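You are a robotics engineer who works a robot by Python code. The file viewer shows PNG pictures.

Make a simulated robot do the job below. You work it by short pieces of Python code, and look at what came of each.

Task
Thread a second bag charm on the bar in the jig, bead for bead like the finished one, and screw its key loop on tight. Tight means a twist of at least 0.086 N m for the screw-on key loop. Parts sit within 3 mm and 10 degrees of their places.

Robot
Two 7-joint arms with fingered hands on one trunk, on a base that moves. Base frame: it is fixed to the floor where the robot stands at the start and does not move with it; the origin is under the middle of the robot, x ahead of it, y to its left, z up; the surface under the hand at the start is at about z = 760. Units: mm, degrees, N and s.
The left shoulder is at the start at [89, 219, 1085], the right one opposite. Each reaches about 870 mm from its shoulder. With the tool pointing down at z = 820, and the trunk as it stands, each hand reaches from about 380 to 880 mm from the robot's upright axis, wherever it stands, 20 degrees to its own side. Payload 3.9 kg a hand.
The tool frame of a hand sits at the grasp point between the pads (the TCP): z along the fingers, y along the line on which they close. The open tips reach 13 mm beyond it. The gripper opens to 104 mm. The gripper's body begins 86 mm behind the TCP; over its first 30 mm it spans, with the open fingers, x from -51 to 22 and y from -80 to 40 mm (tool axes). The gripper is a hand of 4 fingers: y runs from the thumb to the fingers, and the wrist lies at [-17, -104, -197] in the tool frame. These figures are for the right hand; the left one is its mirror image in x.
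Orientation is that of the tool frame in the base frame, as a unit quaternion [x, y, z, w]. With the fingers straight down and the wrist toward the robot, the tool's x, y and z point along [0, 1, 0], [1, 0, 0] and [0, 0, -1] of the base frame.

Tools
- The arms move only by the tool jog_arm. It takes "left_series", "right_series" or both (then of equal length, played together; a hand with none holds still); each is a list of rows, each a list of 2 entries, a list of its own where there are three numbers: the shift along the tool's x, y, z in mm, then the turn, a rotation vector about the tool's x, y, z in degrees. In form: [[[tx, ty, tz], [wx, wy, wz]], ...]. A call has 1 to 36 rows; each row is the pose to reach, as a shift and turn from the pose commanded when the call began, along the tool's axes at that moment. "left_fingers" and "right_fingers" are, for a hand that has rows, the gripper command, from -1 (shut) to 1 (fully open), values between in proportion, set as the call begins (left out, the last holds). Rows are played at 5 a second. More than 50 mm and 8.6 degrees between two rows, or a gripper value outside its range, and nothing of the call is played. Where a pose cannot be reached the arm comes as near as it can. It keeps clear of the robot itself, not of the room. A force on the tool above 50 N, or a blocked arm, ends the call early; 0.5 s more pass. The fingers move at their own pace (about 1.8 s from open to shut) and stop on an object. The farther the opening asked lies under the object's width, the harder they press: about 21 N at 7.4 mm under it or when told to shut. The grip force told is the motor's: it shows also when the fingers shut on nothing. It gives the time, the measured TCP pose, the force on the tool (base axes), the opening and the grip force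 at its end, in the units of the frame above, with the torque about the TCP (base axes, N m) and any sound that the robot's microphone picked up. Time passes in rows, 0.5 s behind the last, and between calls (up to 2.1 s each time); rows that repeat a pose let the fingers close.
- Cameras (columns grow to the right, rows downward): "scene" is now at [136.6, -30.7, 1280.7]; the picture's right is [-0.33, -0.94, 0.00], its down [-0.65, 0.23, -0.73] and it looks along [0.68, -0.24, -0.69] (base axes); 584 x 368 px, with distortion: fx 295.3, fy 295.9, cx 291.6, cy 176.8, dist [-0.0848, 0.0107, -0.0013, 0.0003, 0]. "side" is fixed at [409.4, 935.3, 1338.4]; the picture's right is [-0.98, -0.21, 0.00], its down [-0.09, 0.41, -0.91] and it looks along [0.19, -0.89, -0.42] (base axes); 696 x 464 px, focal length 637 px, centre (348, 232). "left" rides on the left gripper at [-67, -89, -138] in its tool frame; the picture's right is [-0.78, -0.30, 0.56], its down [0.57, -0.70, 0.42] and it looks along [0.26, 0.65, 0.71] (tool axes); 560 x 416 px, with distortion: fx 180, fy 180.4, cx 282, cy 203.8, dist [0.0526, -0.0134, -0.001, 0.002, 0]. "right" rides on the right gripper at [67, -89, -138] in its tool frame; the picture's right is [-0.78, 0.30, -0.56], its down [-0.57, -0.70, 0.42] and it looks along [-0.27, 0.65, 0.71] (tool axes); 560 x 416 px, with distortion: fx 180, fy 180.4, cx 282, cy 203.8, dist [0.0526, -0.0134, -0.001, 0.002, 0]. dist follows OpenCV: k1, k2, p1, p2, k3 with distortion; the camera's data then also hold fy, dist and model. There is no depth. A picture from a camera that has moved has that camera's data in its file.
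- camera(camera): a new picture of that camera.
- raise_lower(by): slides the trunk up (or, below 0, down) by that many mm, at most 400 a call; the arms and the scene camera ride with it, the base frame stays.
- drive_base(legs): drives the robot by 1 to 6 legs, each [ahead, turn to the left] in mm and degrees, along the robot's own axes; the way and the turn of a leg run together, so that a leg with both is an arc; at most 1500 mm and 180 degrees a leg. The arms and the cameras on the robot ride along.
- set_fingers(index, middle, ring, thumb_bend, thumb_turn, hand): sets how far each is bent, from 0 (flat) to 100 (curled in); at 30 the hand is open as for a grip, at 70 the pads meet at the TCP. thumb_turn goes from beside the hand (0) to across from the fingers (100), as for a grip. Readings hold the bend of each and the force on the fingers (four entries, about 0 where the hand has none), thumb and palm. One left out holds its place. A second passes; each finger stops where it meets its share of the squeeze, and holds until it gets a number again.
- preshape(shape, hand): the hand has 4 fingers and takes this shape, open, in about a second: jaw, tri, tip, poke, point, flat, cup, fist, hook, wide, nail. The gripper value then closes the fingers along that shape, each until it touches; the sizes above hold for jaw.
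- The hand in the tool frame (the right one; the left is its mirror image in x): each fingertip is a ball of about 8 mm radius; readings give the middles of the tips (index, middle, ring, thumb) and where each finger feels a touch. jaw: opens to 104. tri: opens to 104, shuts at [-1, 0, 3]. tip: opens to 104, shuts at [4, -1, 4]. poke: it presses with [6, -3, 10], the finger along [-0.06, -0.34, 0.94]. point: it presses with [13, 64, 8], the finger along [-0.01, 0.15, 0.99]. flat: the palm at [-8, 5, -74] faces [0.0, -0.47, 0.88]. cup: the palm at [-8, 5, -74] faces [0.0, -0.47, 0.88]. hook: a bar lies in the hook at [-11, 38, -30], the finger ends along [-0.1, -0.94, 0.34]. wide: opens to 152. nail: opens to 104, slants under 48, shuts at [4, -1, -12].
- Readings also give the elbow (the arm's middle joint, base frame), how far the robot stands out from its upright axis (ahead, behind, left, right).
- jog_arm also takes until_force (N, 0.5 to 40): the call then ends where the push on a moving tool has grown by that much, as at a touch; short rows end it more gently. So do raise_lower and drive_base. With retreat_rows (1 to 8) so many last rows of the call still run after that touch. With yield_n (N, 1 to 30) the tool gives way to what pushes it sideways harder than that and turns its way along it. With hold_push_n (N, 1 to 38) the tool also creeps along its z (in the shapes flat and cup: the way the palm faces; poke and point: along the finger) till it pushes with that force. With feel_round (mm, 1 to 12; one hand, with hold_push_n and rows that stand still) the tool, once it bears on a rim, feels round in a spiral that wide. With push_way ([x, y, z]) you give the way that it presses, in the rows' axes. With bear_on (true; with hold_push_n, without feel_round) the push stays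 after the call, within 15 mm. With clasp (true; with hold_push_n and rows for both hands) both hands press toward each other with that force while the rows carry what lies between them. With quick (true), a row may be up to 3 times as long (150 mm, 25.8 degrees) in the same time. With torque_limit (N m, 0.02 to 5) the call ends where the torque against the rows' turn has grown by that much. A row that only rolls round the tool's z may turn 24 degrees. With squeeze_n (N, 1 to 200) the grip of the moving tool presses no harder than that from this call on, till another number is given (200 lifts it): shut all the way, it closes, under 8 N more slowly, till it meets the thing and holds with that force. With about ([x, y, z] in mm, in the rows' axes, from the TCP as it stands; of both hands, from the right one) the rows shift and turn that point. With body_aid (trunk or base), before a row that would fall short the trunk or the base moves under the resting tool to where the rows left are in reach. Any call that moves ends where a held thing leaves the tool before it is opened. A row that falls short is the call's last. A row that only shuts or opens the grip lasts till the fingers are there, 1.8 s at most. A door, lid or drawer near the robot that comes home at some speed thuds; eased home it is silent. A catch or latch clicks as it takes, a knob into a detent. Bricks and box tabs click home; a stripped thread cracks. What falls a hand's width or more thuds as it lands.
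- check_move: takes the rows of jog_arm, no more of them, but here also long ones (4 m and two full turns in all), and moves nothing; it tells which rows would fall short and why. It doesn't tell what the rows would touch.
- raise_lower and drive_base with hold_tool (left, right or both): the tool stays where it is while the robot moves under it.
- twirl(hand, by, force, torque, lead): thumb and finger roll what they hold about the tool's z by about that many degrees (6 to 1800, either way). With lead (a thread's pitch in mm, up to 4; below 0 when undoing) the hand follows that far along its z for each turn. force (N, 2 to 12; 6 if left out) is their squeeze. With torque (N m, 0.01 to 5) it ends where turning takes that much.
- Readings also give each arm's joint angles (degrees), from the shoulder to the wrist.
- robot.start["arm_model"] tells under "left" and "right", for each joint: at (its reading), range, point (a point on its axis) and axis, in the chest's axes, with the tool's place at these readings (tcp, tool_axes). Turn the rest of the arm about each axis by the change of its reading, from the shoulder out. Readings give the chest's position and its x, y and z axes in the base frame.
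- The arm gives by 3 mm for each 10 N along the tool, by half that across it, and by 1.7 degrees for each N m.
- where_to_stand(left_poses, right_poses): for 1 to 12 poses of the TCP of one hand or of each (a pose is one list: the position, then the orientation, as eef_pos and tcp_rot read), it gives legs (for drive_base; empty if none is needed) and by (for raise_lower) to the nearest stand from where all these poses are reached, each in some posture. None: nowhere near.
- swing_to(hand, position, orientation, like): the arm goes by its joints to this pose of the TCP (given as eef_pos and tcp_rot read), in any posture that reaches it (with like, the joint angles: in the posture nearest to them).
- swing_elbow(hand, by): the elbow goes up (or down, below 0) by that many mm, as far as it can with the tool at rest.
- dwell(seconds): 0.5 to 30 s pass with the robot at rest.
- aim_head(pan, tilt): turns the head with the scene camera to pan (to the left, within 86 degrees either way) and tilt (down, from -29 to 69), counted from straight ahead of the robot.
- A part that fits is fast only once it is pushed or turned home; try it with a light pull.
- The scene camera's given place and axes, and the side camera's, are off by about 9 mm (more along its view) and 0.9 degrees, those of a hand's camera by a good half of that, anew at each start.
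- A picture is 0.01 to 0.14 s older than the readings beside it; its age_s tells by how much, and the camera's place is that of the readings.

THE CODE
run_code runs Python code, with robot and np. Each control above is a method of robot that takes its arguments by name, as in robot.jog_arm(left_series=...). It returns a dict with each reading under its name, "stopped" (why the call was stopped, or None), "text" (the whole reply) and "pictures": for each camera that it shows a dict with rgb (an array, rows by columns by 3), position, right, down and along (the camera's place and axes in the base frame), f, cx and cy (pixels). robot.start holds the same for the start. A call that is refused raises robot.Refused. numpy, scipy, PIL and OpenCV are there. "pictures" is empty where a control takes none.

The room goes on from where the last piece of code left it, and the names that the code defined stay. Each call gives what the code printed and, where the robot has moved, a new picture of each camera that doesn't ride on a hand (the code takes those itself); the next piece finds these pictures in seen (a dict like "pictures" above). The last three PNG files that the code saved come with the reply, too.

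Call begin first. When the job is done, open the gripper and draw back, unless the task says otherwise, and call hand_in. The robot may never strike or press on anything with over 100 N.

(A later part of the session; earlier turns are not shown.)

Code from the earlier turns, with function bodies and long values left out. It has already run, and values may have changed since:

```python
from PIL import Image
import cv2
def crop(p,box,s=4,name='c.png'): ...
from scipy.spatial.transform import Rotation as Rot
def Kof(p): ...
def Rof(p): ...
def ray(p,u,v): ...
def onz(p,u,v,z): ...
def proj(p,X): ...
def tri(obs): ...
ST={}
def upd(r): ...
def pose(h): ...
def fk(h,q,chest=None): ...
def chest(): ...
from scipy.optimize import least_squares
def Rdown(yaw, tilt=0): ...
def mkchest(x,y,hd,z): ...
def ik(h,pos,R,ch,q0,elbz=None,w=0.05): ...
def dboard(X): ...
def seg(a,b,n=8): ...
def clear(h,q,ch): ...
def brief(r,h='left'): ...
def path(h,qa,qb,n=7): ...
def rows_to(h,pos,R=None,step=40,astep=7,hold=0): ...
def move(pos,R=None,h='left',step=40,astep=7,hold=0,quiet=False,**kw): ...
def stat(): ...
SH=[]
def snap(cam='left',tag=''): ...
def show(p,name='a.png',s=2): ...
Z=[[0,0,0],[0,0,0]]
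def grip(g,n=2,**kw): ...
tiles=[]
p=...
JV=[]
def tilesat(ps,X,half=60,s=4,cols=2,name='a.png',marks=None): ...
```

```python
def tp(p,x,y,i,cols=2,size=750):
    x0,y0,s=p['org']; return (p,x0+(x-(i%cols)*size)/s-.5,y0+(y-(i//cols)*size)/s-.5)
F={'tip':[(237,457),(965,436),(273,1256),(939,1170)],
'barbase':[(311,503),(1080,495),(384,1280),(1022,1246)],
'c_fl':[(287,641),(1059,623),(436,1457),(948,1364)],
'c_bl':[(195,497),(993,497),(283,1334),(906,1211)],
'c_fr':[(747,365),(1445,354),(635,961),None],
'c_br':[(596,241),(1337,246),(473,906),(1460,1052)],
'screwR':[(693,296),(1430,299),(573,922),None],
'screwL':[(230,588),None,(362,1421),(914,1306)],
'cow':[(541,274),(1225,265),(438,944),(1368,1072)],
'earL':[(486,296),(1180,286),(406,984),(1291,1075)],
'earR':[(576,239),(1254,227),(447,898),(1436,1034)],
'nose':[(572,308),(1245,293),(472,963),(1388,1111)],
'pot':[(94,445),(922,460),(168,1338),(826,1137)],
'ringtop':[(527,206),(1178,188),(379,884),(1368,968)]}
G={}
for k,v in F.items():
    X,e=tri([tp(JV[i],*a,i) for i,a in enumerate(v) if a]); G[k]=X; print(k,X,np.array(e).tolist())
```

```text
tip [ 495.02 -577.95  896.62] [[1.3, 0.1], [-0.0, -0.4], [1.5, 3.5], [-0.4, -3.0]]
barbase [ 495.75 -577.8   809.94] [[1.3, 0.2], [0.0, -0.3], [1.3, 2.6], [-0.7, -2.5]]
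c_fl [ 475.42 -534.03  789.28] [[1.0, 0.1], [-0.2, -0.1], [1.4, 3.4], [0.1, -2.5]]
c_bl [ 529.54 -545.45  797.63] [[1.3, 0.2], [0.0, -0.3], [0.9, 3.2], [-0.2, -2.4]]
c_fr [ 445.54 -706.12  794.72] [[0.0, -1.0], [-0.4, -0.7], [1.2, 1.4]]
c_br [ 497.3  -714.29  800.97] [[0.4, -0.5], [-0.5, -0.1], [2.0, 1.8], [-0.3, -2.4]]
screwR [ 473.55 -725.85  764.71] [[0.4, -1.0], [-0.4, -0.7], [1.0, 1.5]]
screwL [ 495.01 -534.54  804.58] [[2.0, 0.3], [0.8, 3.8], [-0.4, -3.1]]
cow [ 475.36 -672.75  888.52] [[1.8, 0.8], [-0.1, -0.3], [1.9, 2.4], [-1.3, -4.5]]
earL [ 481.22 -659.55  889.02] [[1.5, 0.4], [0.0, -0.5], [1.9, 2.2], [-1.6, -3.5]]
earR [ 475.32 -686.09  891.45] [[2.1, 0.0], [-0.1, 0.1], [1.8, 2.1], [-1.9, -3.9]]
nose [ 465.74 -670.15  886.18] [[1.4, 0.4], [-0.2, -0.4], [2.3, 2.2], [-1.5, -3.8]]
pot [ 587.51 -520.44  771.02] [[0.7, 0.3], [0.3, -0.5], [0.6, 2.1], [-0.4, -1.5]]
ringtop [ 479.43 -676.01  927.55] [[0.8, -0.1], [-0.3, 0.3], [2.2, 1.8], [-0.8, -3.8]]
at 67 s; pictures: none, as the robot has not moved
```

```python
def safe(pos,R,elbz=None):
    q,e=ik('left',np.array(pos,float),R,chest(),np.array(ST['left_joint angles']),elbz=elbz or ST['left_elbow'][2])
    c=clear('left',q,chest()); return e,min(c.values()),c,q
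views=[((450,-560,980),-20,0),((430,-620,960),-15,20),((430,-590,940),-30,25),((490,-590,970),-55,0),((470,-600,990),-40,-15),((440,-520,1000),-10,15),((440,-600,950),5,0),((470,-585,945),-20,0)]
for pos,yaw,tl in views:
    e,m,c,q=safe(pos,Rdown(yaw,tl)); 
    if e>2 or m<45: print('skip',pos,e,c); continue
    r=move(pos,Rdown(yaw,tl),hold=3); stat(); JV.append(snap(tag='jig'))
tilesat(JV[4:],[485,-625,850],half=75,s=3,cols=4)
```

```text
t 68.5 stop None | pos [450.6, -561.9, 979.7] F [0.3, 0.8, 0.2] T [0.02, 0.03, 0.01] open 22.9 grip 0.0
q [72.6, 17.1, -73.9, 93.7, 36.5, -91.7, 93.8] elb [424.9, -164.3, 1151.1] chest z 1220.7 {'upper': 139, 'fore': 143, 'wrist': 138, 'cam': 245, 'hand': 106}
t 69.8 stop None | pos [431.4, -619.2, 959.4] F [-0.5, -0.9, -0.5] T [-0.02, 0.01, -0.01] open 22.9 grip 0.0
q [76.5, 2.1, -87.5, 78.9, 20.0, -93.5, 108.7] elb [380.7, -229.9, 1148.1] chest z 1223.1 {'upper': 165, 'fore': 165, 'wrist': 202, 'cam': 305, 'hand': 160}
t 71.1 stop None | pos [427.8, -590.1, 940.9] F [-0.3, 0.6, -0.4] T [0.03, 0.03, -0.01] open 22.9 grip 0.1
q [73.2, 15.1, -94.2, 94.7, 8.3, -83.7, 108.4] elb [417.4, -174.4, 1143.2] chest z 1223.3 {'upper': 141, 'fore': 142, 'wrist': 165, 'cam': 264, 'hand': 132}
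t 73.0 stop None | pos [488.3, -590.1, 969.8] F [0.6, 0.2, 1.0] T [-0.02, -0.05, -0.03] open 22.9 grip 0.1
q [83.2, 26.1, -85.3, 88.9, 52.9, -55.3, 63.6] elb [446.4, -145.7, 1215.1] chest z 1223.4 {'upper': 170, 'fore': 119, 'wrist': 115, 'cam': 192, 'hand': 84}
t 74.5 stop None | pos [470.4, -598.6, 989.0] F [1.0, 0.1, 0.2] T [0.0, 0.01, 0.02] open 22.9 grip 0.1
q [89.2, 15.0, -80.5, 73.8, 70.5, -72.3, 65.1] elb [420.3, -203.0, 1231.3] chest z 1221.8 {'upper': 192, 'fore': 154, 'wrist': 153, 'cam': 240, 'hand': 121}
t 76.7 stop None | pos [441.0, -522.5, 1001.1] F [-0.5, -0.7, -0.6] T [0.01, 0.01, 0.01] open 22.9 grip 0.1
q [89.0, 23.1, -92.5, 107.2, 39.9, -97.6, 121.7] elb [440.4, -165.9, 1237.9] chest z 1224.6 {'upper': 189, 'fore': 184, 'wrist': 150, 'cam': 255, 'hand': 65}
t 78.4 stop None | pos [440.2, -599.6, 951.3] F [-0.5, 0.1, -0.2] T [-0.05, -0.01, -0.04] open 22.9 grip 0.0
q [87.1, 2.5, -86.6, 72.1, 54.3, -93.8, 119.7] elb [381.5, -247.7, 1203.8] chest z 1222.1 {'upper': 191, 'fore': 174, 'wrist': 178, 'cam': 286, 'hand': 121}
t 79.9 stop None | pos [469.3, -584.0, 943.7] F [-0.2, 0.0, 0.1] T [0.0, 0.02, -0.02] open 22.9 grip 0.2
q [85.7, 16.3, -89.9, 85.2, 49.0, -76.7, 101.0] elb [423.5, -192.3, 1208.4] chest z 1220.6 {'upper': 173, 'fore': 141, 'wrist': 135, 'cam': 237, 'hand': 122}
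[(263, 143, 3), (245, 184, 3), (243, 172, 3), (256, 165, 3), (243, 151, 3), (309, 151, 3), (251, 149, 3), (255, 155, 3)]
at 80 s; pictures: scene, side, a.png
```

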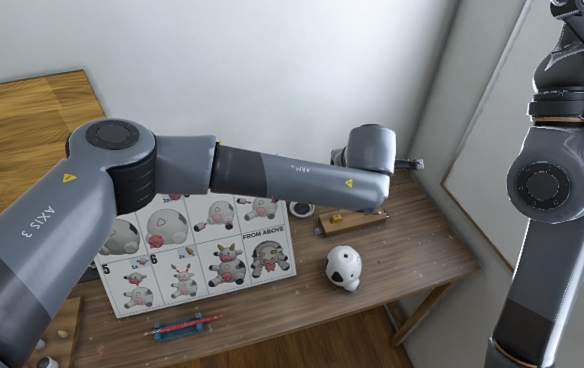

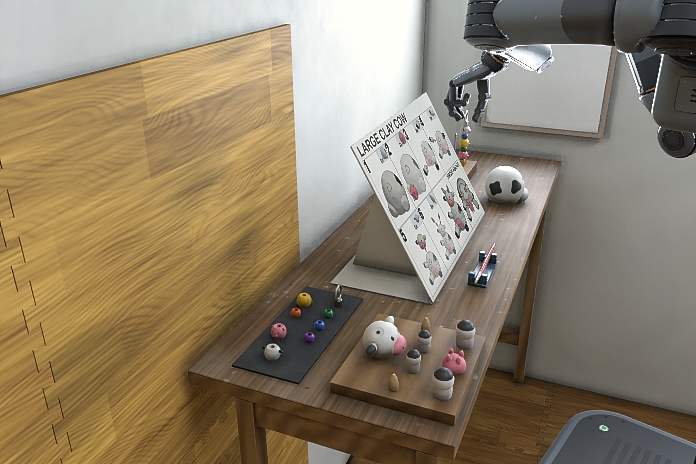

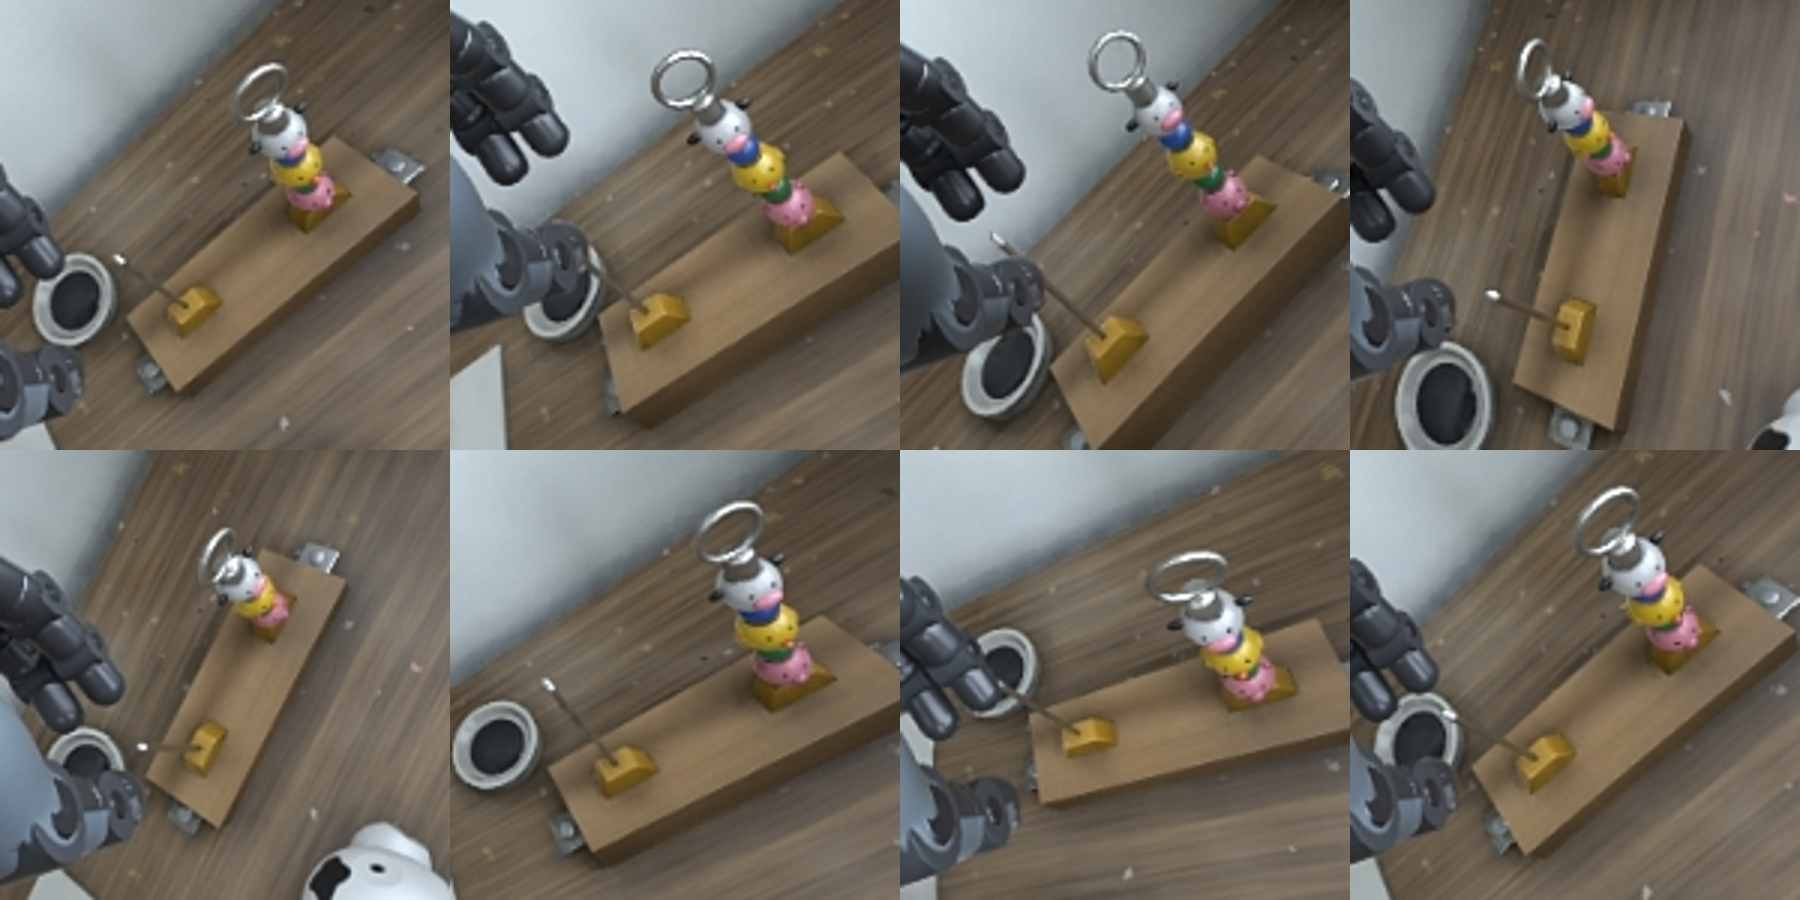

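```python
r=move([465,-570,1110],Rdown(-25)); stat()
r=move([490,-200,1110],Rdown(-25)); stat()
r=move([580,180,1110],Rdown(-25)); stat()
MV=[]
r=move([620,170,1000],Rdown(-30),hold=3); stat(); MV.append(snap(tag='mat')); show(MV[-1])
```

```text
t 81.4 stop None | pos [463.4, -571.5, 1109.4] F [0.5, 0.5, -0.2] T [0.01, -0.03, 0.0] open 22.9 grip 0.1
q [96.0, 25.6, -76.3, 94.7, 60.8, -86.4, 90.2] elb [436.4, -164.7, 1285.6] chest z 1224.2 {'upper': 230, 'fore': 237, 'wrist': 209, 'cam': 304, 'hand': 149}
t 84.1 stop None | pos [487.3, -263.8, 1111.0] F [-0.7, 1.0, -0.5] T [0.01, 0.0, 0.0] open 22.9 grip 0.0
q [33.5, 44.9, -20.7, 144.0, 40.7, -114.7, 59.1] elb [396.5, 53.3, 1067.2] chest z 1221.7 {'upper': 166, 'fore': 175, 'wrist': 177, 'cam': 260, 'hand': 88}
t 84.8 stop None | pos [490.6, -255.5, 1111.1] F [0.4, 0.3, 0.4] T [0.02, -0.02, -0.03] open 22.9 grip 0.0
q [32.3, 44.6, -18.6, 143.8, 40.7, -115.0, 57.2] elb [392.6, 55.7, 1067.5] chest z 1221.8 {'upper': 168, 'fore': 177, 'wrist': 176, 'cam': 258, 'hand': 89}
t 85.4 stop None | pos [495.6, -246.7, 1108.5] F [-0.1, 0.6, 0.6] T [0.0, 0.0, 0.01] open 22.9 grip 0.1
q [29.8, 43.8, -16.6, 144.0, 39.5, -114.7, 54.7] elb [383.4, 57.8, 1056.9] chest z 1222.0 {'upper': 171, 'fore': 179, 'wrist': 170, 'cam': 253, 'hand': 84}
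at 85 s; pictures: scene, side, a.png
```

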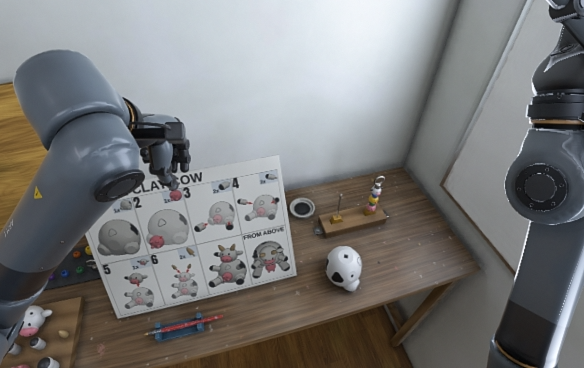

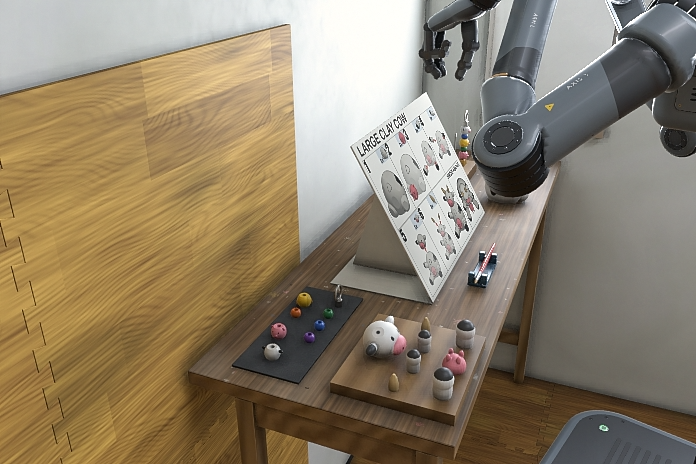

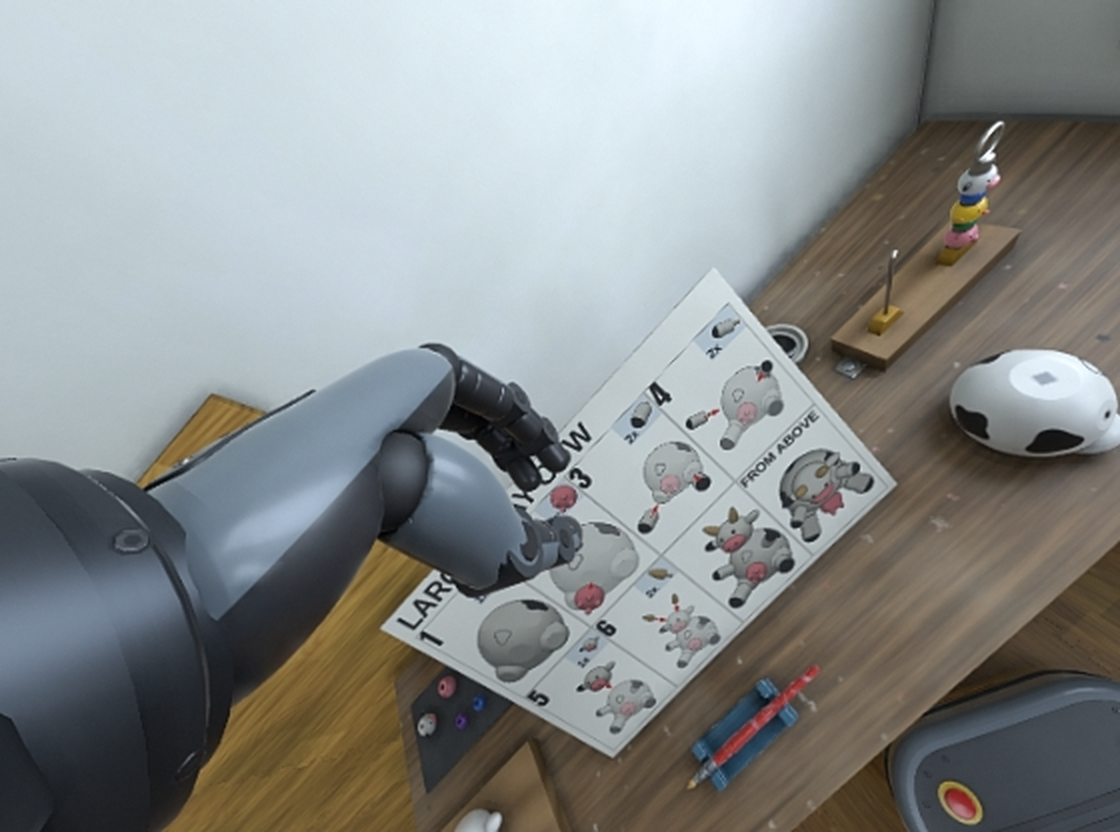

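```python
def move(pos,R=None,h='left',step=40,astep=7,hold=0,quiet=False,tol=10,**kw):
    r=upd(robot.jog_arm(**{h+'_series':rows_to(h,pos,R,step,astep,hold)},**kw))
    if not quiet or r['stopped']: brief(r,h)
    err=np.linalg.norm(np.array(r[h+'_eef_pos'])-pos)
    if 'until_force' not in kw and (err>tol or r['stopped']):
        print(r['text']); raise RuntimeError('short %.1f'%err)
    return r
JV.append(MV.pop())
r=move([590,-250,1110],Rdown(-25)); stat()
r=move([640,-50,1110],Rdown(-25)); stat()
r=move([640,180,1110],Rdown(-25)); stat()
```

```text
t 86.5 stop None | pos [589.5, -251.3, 1107.0] F [0.4, -0.7, 0.4] T [-0.01, 0.0, -0.04] open 22.9 grip 0.1
q [36.1, 51.5, -18.0, 127.1, 45.3, -101.2, 48.7] elb [404.6, 74.9, 1097.5] chest z 1220.4 {'upper': 176, 'fore': 158, 'wrist': 139, 'cam': 202, 'hand': 95}
t 88.3 stop None | pos [637.6, -48.5, 1108.0] F [-0.4, -0.2, -0.5] T [0.05, 0.01, 0.0] open 22.9 grip 0.1
q [9.5, 58.3, 18.2, 123.2, 58.3, -95.0, 21.8] elb [322.2, 163.9, 1086.8] chest z 1220.4 {'upper': 277, 'fore': 199, 'wrist': 138, 'cam': 197, 'hand': 98}
t 90.0 stop None | pos [641.2, 174.9, 1111.4] F [0.1, -0.4, 0.3] T [0.03, 0.02, -0.01] open 22.9 grip 0.0
q [-2.1, 58.9, 46.3, 102.7, 67.5, -97.6, -10.7] elb [282.8, 193.4, 1088.9] chest z 1220.3 {'upper': 330, 'fore': 295, 'wrist': 238, 'cam': 261, 'hand': 187}
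at 90 s; pictures: scene, side
```

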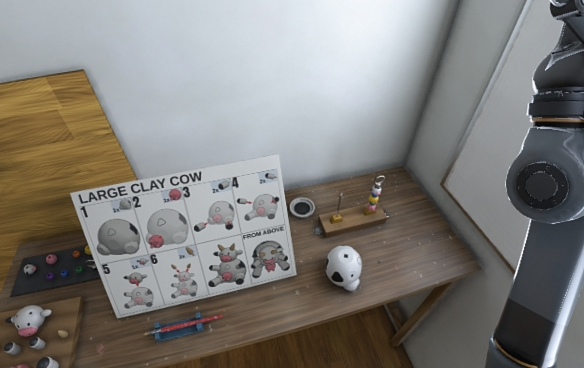

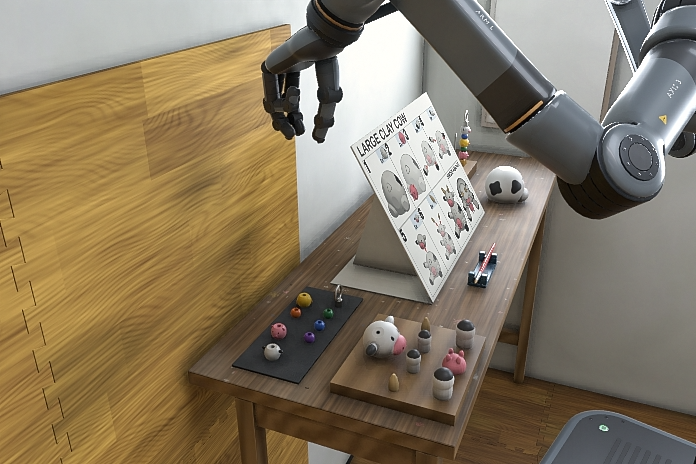

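```python
r=move([640,180,980],Rdown(-30),hold=3); stat(); MV=[snap(tag='mat')]
r=upd(robot.swing_elbow(hand='left',by=80)); stat()
views=[((650,170,900),-30,0),((660,130,880),-60,0),((660,200,880),0,0),((660,230,880),30,0),((640,190,870),-20,20),((690,170,860),-40,-15),((680,120,850),-45,0)]
for pos,yaw,tl in views:
    e,m,c,q=safe(pos,Rdown(yaw,tl)); 
    if e>2 or m<55: print('skip',pos,e,c); continue
    r=move(pos,Rdown(yaw,tl),hold=3); stat(); MV.append(snap(tag='mat'))
tilesat(MV,[665,120,775],half=90,s=2,cols=4); show(MV[-1],'b.png')
```

```text
t 91.5 stop None | pos [637.8, 183.1, 981.6] F [-0.5, -1.3, 0.8] T [0.02, 0.01, 0.01] open 22.9 grip 0.0
q [-8.5, 47.4, 41.9, 101.0, 64.0, -86.7, -24.1] elb [242.4, 178.8, 1040.1] chest z 1220.3 {'upper': 333, 'fore': 255, 'wrist': 185, 'cam': 202, 'hand': 166}
q [-26.3, 64.3, 37.0, 100.8, 81.1, -67.9, -18.3] elb [208.3, 234.7, 1121.3] chest z 1221.9 {'upper': 409, 'fore': 260, 'wrist': 184, 'cam': 200, 'hand': 165}
t 93.9 stop None | pos [649.8, 172.0, 900.5] F [0.8, -0.6, -0.4] T [-0.02, -0.02, -0.01] open 22.9 grip 0.1
q [-21.6, 60.4, 25.3, 96.1, 76.1, -59.7, -20.9] elb [215.3, 225.7, 1097.7] chest z 1222.0 {'upper': 392, 'fore': 218, 'wrist': 162, 'cam': 163, 'hand': 157}
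t 95.6 stop None | pos [660.6, 128.8, 880.4] F [0.0, -0.1, -0.1] T [0.01, 0.02, 0.02] open 22.9 grip 0.0
q [-6.6, 62.2, 16.5, 82.6, 91.0, -72.1, -54.6] elb [268.7, 201.7, 1095.6] chest z 1222.0 {'upper': 340, 'fore': 200, 'wrist': 136, 'cam': 169, 'hand': 103}
t 98.1 stop None | pos [659.6, 201.1, 879.8] F [0.4, -0.5, -0.1] T [-0.02, 0.04, -0.01] open 22.9 grip 0.0
q [-22.2, 56.1, 20.9, 97.8, 49.6, -54.9, 17.1] elb [205.8, 214.3, 1076.1] chest z 1221.4 {'upper': 391, 'fore': 199, 'wrist': 178, 'cam': 130, 'hand': 191}
t 99.8 stop None | pos [660.2, 229.5, 879.4] F [0.5, 0.4, 0.7] T [0.02, 0.02, -0.01] open 22.9 grip 0.1
q [-17.6, 51.2, 18.8, 97.0, 26.7, -66.2, 49.1] elb [210.3, 197.0, 1052.9] chest z 1221.4 {'upper': 368, 'fore': 173, 'wrist': 181, 'cam': 119, 'hand': 193}
t 102.1 stop None | pos [639.0, 191.6, 870.2] F [0.1, 0.1, 0.3] T [0.0, 0.02, 0.0] open 22.9 grip 0.1
q [-40.8, 62.5, 22.6, 100.7, 86.7, -20.7, -20.8] elb [156.8, 249.5, 1130.4] chest z 1221.7 {'upper': 437, 'fore': 246, 'wrist': 184, 'cam': 176, 'hand': 187}
t 104.2 stop None | pos [692.3, 169.0, 858.5] F [0.0, 0.3, -0.1] T [0.01, -0.01, 0.03] open 22.9 grip 0.2
q [5.4, 75.8, -10.9, 73.3, 89.1, -61.1, -30.7] elb [317.4, 201.7, 1147.4] chest z 1221.7 {'upper': 326, 'fore': 185, 'wrist': 164, 'cam': 140, 'hand': 180}
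t 105.5 stop None | pos [680.2, 119.7, 853.4] F [-0.1, 0.1, 0.1] T [-0.05, -0.05, 0.0] open 22.9 grip 0.0
q [-9.7, 74.0, 0.6, 84.9, 97.8, -48.6, -38.7] elb [278.1, 222.5, 1140.7] chest z 1221.0 {'upper': 364, 'fore': 175, 'wrist': 128, 'cam': 128, 'hand': 126}
[(259, 146, 2), (248, 139, 2), (229, 165, 2), (285, 137, 2), (336, 171, 2), (267, 142, 2), (250, 125, 2), (234, 171, 2)]
at 106 s; pictures: scene, side, a.png, b.png
```

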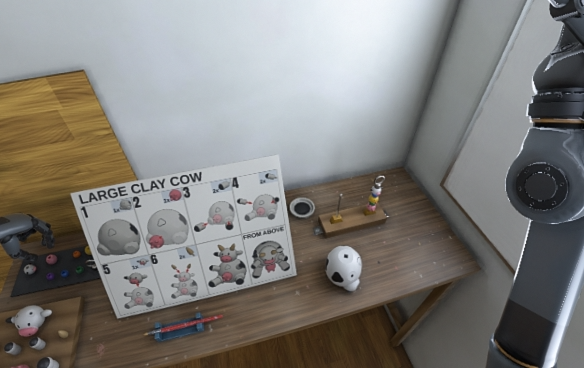

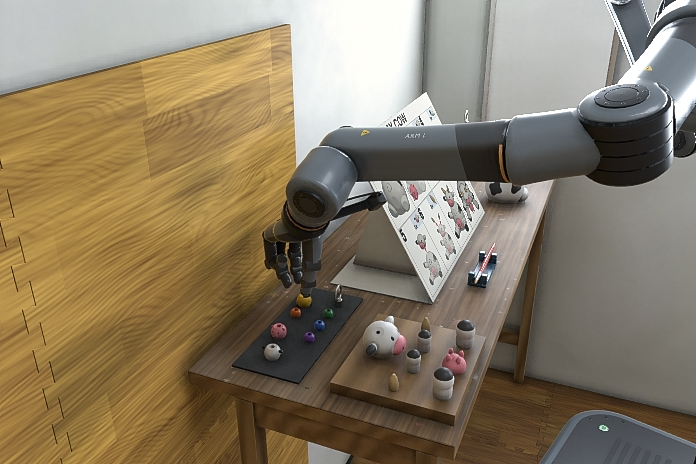

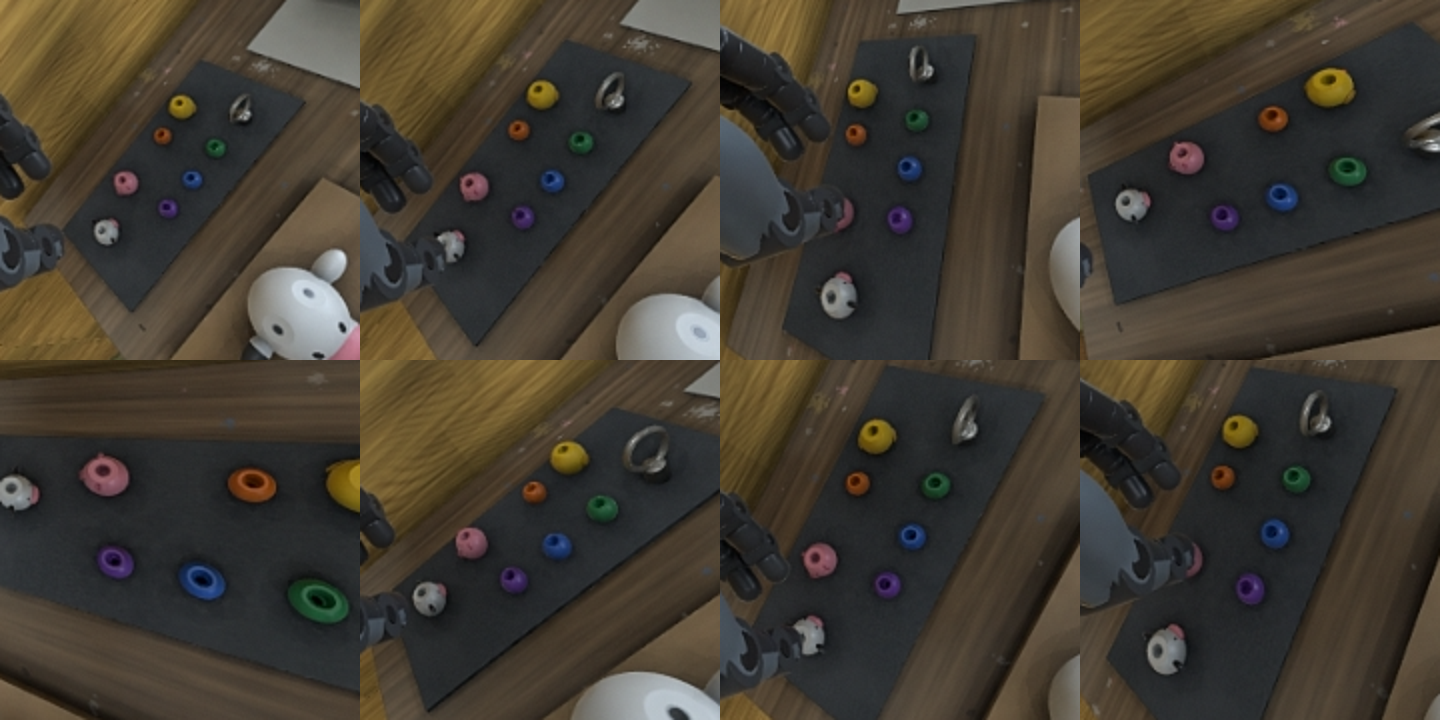

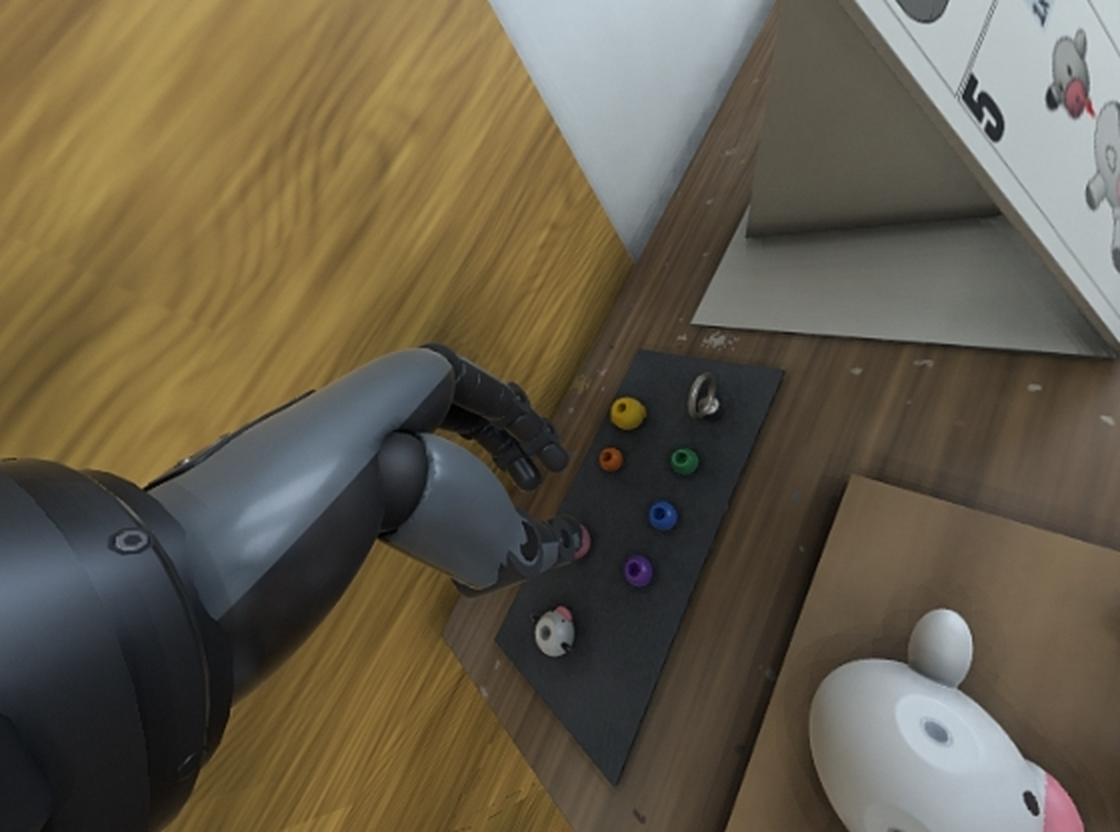

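```python
from scipy.sparse import lil_matrix
ALL=JV+MV
hm=np.full((416,560),255,np.uint8)
cv2.fillPoly(hm,[np.array([(0,220),(70,228),(150,185),(215,165),(270,188),(292,230),(285,250),(300,265),(292,288),(240,305),(190,285),(125,350),(85,416),(0,416)])],0)
sift=cv2.SIFT_create(contrastThreshold=0.012)
for p in ALL:
    g=cv2.cvtColor(p['rgb'],cv2.COLOR_RGB2GRAY); g=cv2.createCLAHE(2.0,(4,4)).apply(g)
    kp,de=sift.detectAndCompute(g,hm); p['kp']=np.array([k.pt for k in kp])-0.25; p['de']=np.sqrt(de/de.sum(1,keepdims=True)); p['ks']=np.array([k.size for k in kp])
def rays(p,uv):
    xy=cv2.undistortPointsIter(np.array(uv,float).reshape(-1,1,2),Kof(p),np.array(p['dist'],float),None,None,(3,100,1e-9))[:,0]
    r=np.c_[xy,np.ones(len(xy))]; return r/np.linalg.norm(r,axis=1,keepdims=True)
for p in ALL: p['rc']=rays(p,p['kp'])
bf=cv2.BFMatcher()
pairs=[]
for i in range(len(ALL)):
    for j in range(i+1,len(ALL)):
        a,b=ALL[i],ALL[j]
        ms=[m for m,n in bf.knnMatch(a['de'],b['de'],k=2) if m.distance<0.75*n.distance]
        for m in ms:
            if a['ks'][m.queryIdx]>9: continue
            ra=Rof(a)@a['rc'][m.queryIdx]; rb=Rof(b)@b['rc'][m.trainIdx]; bl=b['position']-a['position']
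            n=np.cross(ra,rb)
            if np.linalg.norm(n)<0.05: continue
            s=np.linalg.lstsq(np.c_[ra,-rb],bl,rcond=None)[0]
            if s.min()<60 or s.max()>700: continue
            if abs(bl@n)/np.linalg.norm(n)<9: pairs.append((i,m.queryIdx,j,m.trainIdx))
print(len(pairs))
par={}
def find(x):
    while par.setdefault(x,x)!=x: x=par[x]
    return x
for i,a,j,b in pairs: par[find((i,a))]=find((j,b))
tr={}
for x in list(par): tr.setdefault(find(x),[]).append(x)
tracks=[t for t in tr.values() if len(t)>=3 and len({i for i,_ in t})==len(t)]
print(len(tracks),sum(map(len,tracks)),np.bincount([i for t in tracks for i,_ in t]))
```

```text
10120
1088 4627 [316 377 225 220 391 221 194 201 242 274 220 359 108 152 255 169 116  43 155 199 190]
at 106 s; pictures: none, as the robot has not moved
```

```python
oi=np.array([i for t in tracks for i,_ in t]); ot=np.array([k for k,t in enumerate(tracks) for _ in t]); orc=np.array([ALL[i]['rc'][a] for t in tracks for i,a in t])
Rs=np.array([Rof(p) for p in ALL]); Cs=np.array([p['position'] for p in ALL],float); nV=len(ALL); nT=len(tracks)
def solve_pts(Rv,Cv,w):
    r=np.einsum('nij,nj->ni',Rv[oi],orc); M=(np.eye(3)[None]-r[:,:,None]*r[:,None,:])*w[:,None,None]
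    A=np.zeros((nT,3,3));b=np.zeros((nT,3)); np.add.at(A,ot,M); np.add.at(b,ot,np.einsum('nij,nj->ni',M,Cv[oi]))
    X=np.linalg.solve(A+1e-9*np.eye(3),b[...,None])[...,0]
    d=X[ot]-Cv[oi]; dn=np.linalg.norm(d,axis=1)
    return X,(d/dn[:,None]-r)*180,dn
def views_of(x,per):
    Rv=Rs@Rot.from_rotvec(np.radians(x[3:6])).as_matrix(); Cv=Cs+Rs@x[:3]
    if per:
        e=x[6:].reshape(nV,6); Rv=Rot.from_rotvec(np.radians(e[:,3:])).as_matrix()@Rv; Cv=Cv+e[:,:3]
    return Rv,Cv
x=np.zeros(6); w=np.ones(len(oi)); dn=np.full(len(oi),300.)
for sc in (4,2,1,0.6,0.5,0.5):
    s=least_squares(lambda x:(solve_pts(*views_of(x,0),w*(300/dn)**2)[1]*np.sqrt(w)[:,None]).ravel(),x); x=s.x
    X,e,dn=solve_pts(*views_of(x,0),w*(300/dn)**2); en=np.linalg.norm(e,axis=1); w=1/(1+(en/sc)**2)**2
    print(x,np.median(en))
print([round(float(np.median(en[oi==i])),2) for i in range(nV)])
x1=np.r_[x,np.zeros(6*nV)]
for it in range(3):
    f=lambda x:np.r_[(solve_pts(*views_of(x,1),w*(300/dn)**2)[1]*np.sqrt(w)[:,None]).ravel()/0.3,(x[6:].reshape(nV,6)/[.3,.3,.3,.05,.05,.05]).ravel()]
    x1=least_squares(f,x1,max_nfev=6).x
    X,e,dn=solve_pts(*views_of(x1,1),w*(300/dn)**2); en=np.linalg.norm(e,axis=1); w=1/(1+(en/.5)**2)**2
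    print(x1[:6],np.median(en))
print(x1[6:].reshape(nV,6))
```

```text
[ 15.8   -3.16 -26.35   1.85  -1.38   0.59] 1.0123089121094513
[ 5.69 -8.55 -7.82  0.04  0.43  0.22] 0.5040102417435828
[ 5.49 -8.83 -6.86 -0.06  0.48  0.21] 0.4666006970386152
[ 5.49 -8.93 -6.68 -0.09  0.48  0.22] 0.42170532678034606
[ 5.44 -9.05 -6.69 -0.11  0.48  0.22] 0.3825074322635511
[ 5.41 -9.13 -6.74 -0.12  0.48  0.22] 0.36147064940271195
[0.23, 0.43, 0.67, 0.3, 0.54, 0.31, 0.21, 0.23, 0.68, 0.59, 0.23, 0.42, 0.17, 0.34, 0.59, 0.26, 0.29, 0.31, 0.2, 0.18, 0.23]
[ 5.18 -9.58 -7.39 -0.11  0.47  0.21] 0.22363595640076245
[ 5.02 -9.74 -7.6  -0.11  0.47  0.2 ] 0.19267528493246022
[ 4.9  -9.82 -7.66 -0.11  0.47  0.19] 0.1848638694256273
[[-0.13 -0.16 -0.18  0.01  0.01  0.03]
 [-0.42  0.   -0.43 -0.04  0.07  0.05]
 [ 0.57  0.14  0.16  0.01 -0.13  0.01]
 [ 0.15  0.05 -0.    0.01 -0.02  0.06]
 [ 0.51 -0.15  0.51  0.02 -0.05  0.01]
 [-0.11  0.16  0.03  0.04  0.04 -0.04]
 [-0.29  0.12 -0.04 -0.02  0.02  0.02]
 [ 0.23 -0.08 -0.03 -0.01 -0.03 -0.03]
 [-0.63 -0.07 -0.4  -0.02  0.12 -0.  ]
 [ 0.47 -0.36  0.05 -0.05 -0.05 -0.09]
 [ 0.12 -0.25 -0.16 -0.04 -0.03 -0.02]
 [-0.34  0.5   0.44  0.04  0.01  0.03]
 [-0.18  0.11  0.02  0.02  0.04 -0.02]
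 [ 0.26  0.31  0.08  0.05 -0.04  0.01]
 [ 0.05 -0.54 -0.57 -0.03  0.06 -0.04]
 [ 0.15  0.08  0.34 -0.01 -0.04  0.01]
 [ 0.08  0.25  0.12  0.03 -0.01  0.02]
 [-0.02 -0.03 -0.2  -0.01  0.02  0.01]
 [-0.39 -0.07  0.13 -0.01 -0.02 -0.01]
 [-0.07  0.27 -0.03 -0.   -0.02  0.02]
 [-0.03 -0.28  0.14 -0.    0.02 -0.03]]
at 106 s; pictures: none, as the robot has not moved
```

```python
HE=x1[:6].copy(); MAPX=X.copy()
def setpose(p,R,C):
    p['position']=C; p['right'],p['down'],p['along']=R.T
def cal(p):
    if 'raw' not in p: p['raw']=(Rof(p),np.array(p['position'],float))
    R,C=p['raw']; setpose(p,R@Rot.from_rotvec(np.radians(HE[3:])).as_matrix(),C+R@HE[:3]); return p
Rv,Cv=views_of(x1,1)
for i,p in enumerate(ALL): cal(p); setpose(p,Rv[i],Cv[i])
_snap=snap
def snap(cam='left',tag=''):
    p=_snap(cam,tag); return cal(p) if cam=='left' else p
for k,v in F.items():
    X_,e=tri([tp(dict(JV[i],org=o),*a,i) for i,(a,o) in enumerate(zip(v,[(297,171,5),(247,157,5),(262,191,5),(304,151,5)])) if a]); G[k]=X_; print(k,X_,np.array(e).tolist())
tv=[cal(p) for p in SH if p['tag'] in('tri','nail','tip')]
out=[]
for p in (tv[0],tv[1],tv[4],tv[5],tv[8],tv[9]):
    im=cv2.resize(p['rgb'][200:300,230:330],None,fx=5,fy=5,interpolation=cv2.INTER_CUBIC)
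    for t in p['tips']:
        Xw=p['tcp']+p['Rt'].apply(t); u,v=proj(p,Xw); rr=8*180/np.linalg.norm(Xw-p['position'])
        cv2.circle(im,(int((u-230+.5)*5),int((v-200+.5)*5)),int(rr*5),(255,0,0),1)
    out.append(im)
Image.fromarray(np.vstack([np.hstack(out[:3]),np.hstack(out[3:])])).save('a.png')
print(np.percentile(MAPX[(abs(MAPX[:,2]-763)<12)][:,2],[10,25,50,75,90]))
```

```text
tip [ 494.22 -588.07  894.63] [[0.1, 0.0], [0.0, 0.0], [-0.3, 0.0], [0.2, 0.1]]
barbase [ 494.63 -587.89  804.46] [[0.2, 0.1], [0.1, 0.1], [-0.4, -0.4], [-0.2, 0.2]]
c_fl [ 473.82 -542.44  782.59] [[-0.1, -0.1], [-0.1, 0.3], [-0.5, -0.3], [0.4, 0.2]]
c_bl [ 529.96 -554.44  790.6 ] [[0.2, 0.0], [0.1, -0.0], [-0.4, 0.2], [0.1, -0.0]]
c_fr [ 439.36 -718.11  795.36] [[-0.2, -0.0], [-0.0, 0.3], [-0.0, -0.4]]
c_br [ 495.17 -728.59  796.56] [[-0.8, -0.6], [-0.3, 0.1], [0.3, -0.0], [0.8, 0.6]]
screwR [ 467.78 -738.56  763.58] [[0.1, -0.2], [-0.1, 0.2], [0.0, 0.0]]
screwL [ 502.3  -537.17  770.25] [[0.4, -0.0], [-0.2, 0.8], [0.2, -0.3]]
cow [ 473.46 -685.72  886.61] [[0.4, 0.7], [0.2, 0.1], [-0.4, 0.0], [0.1, -0.8]]
earL [ 479.4  -672.07  887.45] [[0.2, 0.4], [0.2, -0.1], [-0.3, -0.2], [-0.3, 0.0]]
earR [ 473.19 -699.31  890.16] [[0.7, -0.0], [0.1, 0.4], [-0.6, -0.1], [-0.3, -0.1]]
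nose [ 463.45 -682.94  884.55] [[-0.0, 0.3], [0.1, -0.0], [-0.2, -0.2], [0.0, 0.0]]
pot [ 589.29 -529.09  763.74] [[-0.1, 0.3], [0.2, -0.3], [-0.1, -0.5], [-0.3, 0.4]]
ringtop [ 477.36 -688.73  928.04] [[-0.6, -0.1], [-0.1, 0.6], [-0.3, -0.5], [0.9, 0.2]]
[758.21 760.2  761.97 763.63 768.23]
at 106 s; pictures: a.png
```

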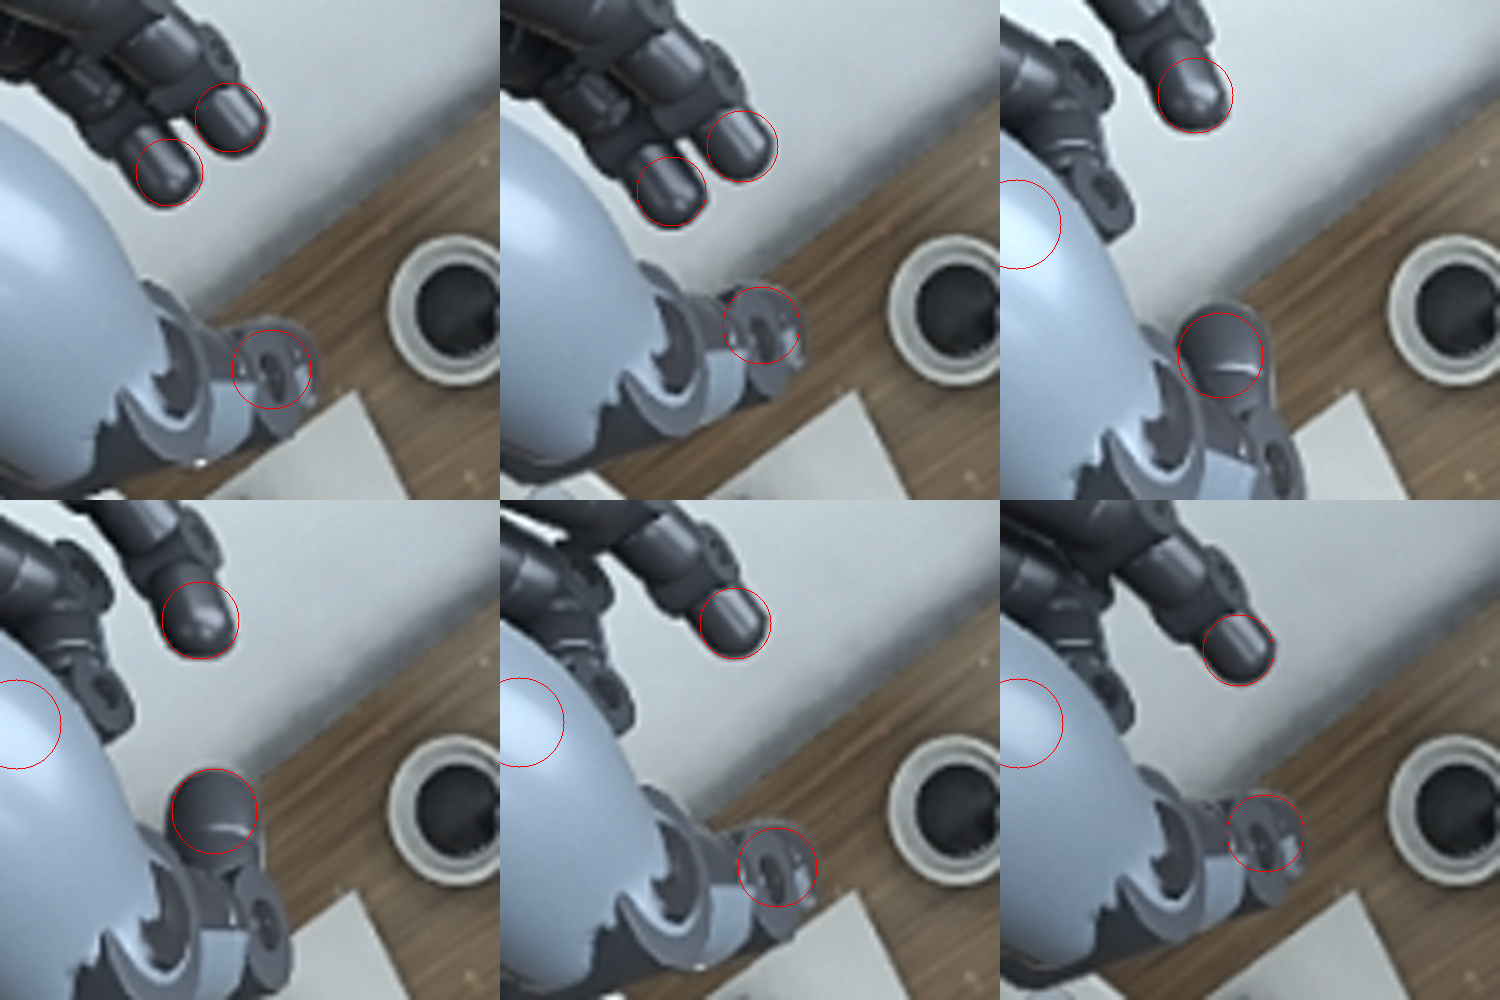

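```python
def virt(p,X,half=20,n=300,up=(0,0,1.),interp=cv2.INTER_CUBIC):
    # virtual pinhole view aimed at X; covers +-half mm in the plane through X
    X=np.array(X,float);C=np.array(p['position'],float); a=X-C; a/=np.linalg.norm(a)
    rt=np.cross(a,up); rt/=np.linalg.norm(rt); dn=np.cross(a,rt)
    g=(np.arange(n)+.5)/n*2*half-half
    Pw=X+g[None,:,None]*rt+g[:,None,None]*dn
    uv=proj(p,Pw.reshape(-1,3)).reshape(n,n,2).astype(np.float32)
    im=cv2.remap(p['rgb'],uv[...,0],uv[...,1],interp)
    vp=dict(position=C,right=rt,down=dn,along=a,f=np.linalg.norm(X-C)*n/(2*half),cx=n/2-.5,cy=n/2-.5,rgb=im)
    return vp
def mosaic(ims,cols,name='a.png'):
    ims=list(ims)
    while len(ims)%cols: ims.append(np.zeros_like(ims[0]))
    Image.fromarray(np.vstack([np.hstack(ims[i:i+cols]) for i in range(0,len(ims),cols)])).save(name)
def gain(im,g=1.6): return np.clip(255*(im/255.)**0.8*g*0.8,0,255).astype(np.uint8)
orgs=[(259,146,2),(248,139,2),(229,165,2),(285,137,2),(336,171,2),(267,142,2),(250,125,2),(234,171,2)]
def tq(i,x,y):
    x0,y0,s=orgs[i]; return (MV[i],x0+(x-(i%4)*360)/s-.5,y0+(y-(i//4)*360)/s-.5)
B={}
for k,v in {'pig':{0:(126,183),1:(474,187),3:(1186,158),4:(105,476),5:(471,543),6:(819,560)},
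 'cow':{0:(106,232),2:(839,298),3:(1132,205),5:(429,599),7:(1167,651)},
 'chick':{0:(182,107),1:(542,95),2:(862,94),3:(1329,88),5:(569,457),6:(877,436),7:(1240,431)},
 'green':{0:(215,148),1:(581,142),2:(917,121),3:(1347,171),4:(319,601),5:(602,508),6:(935,485),7:(1296,479)},
 'blue':{0:(192,180),1:(552,181),2:(909,169),3:(1282,197),4:(202,581),5:(557,546),6:(912,536),7:(1274,534)},
 'orange':{0:(163,136),1:(519,130),2:(856,134),3:(1273,119),4:(252,485),5:(534,492),6:(858,483),7:(1223,478)},
 'purple':{0:(168,208),1:(523,218),2:(900,220),3:(1224,218),4:(115,562),5:(514,580),6:(888,585),7:(1250,588)},
 'loop':{0:(243,115),1:(616,101),2:(926,71),5:(655,463),6:(968,430),7:(1321,425)}}.items():
    B[k],e=tri([tq(i,*a) for i,a in v.items()]); print(k,B[k],np.abs(e).max())
mosaic([gain(virt(p,B[k],18,220)['rgb']) for k in ('pig','cow','chick','green','blue') for p in MV],8)
mosaic([gain(virt(p,B['loop']+[0,0,8],30,400)['rgb']) for p in MV],4,'b.png')
```

```text
pig [709.78 138.13 774.51] 0.5
cow [701.37 192.65 774.01] 0.4
chick [696.77  38.63 775.2 ] 0.3
green [648.33  66.03 770.94] 1.2
blue [652.91 103.63 771.37] 0.5
orange [700.54  75.05 772.45] 0.5
purple [659.01 139.47 771.48] 0.5
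loop [638.28  28.65 778.35] 0.8
at 106 s; pictures: a.png, b.png
```

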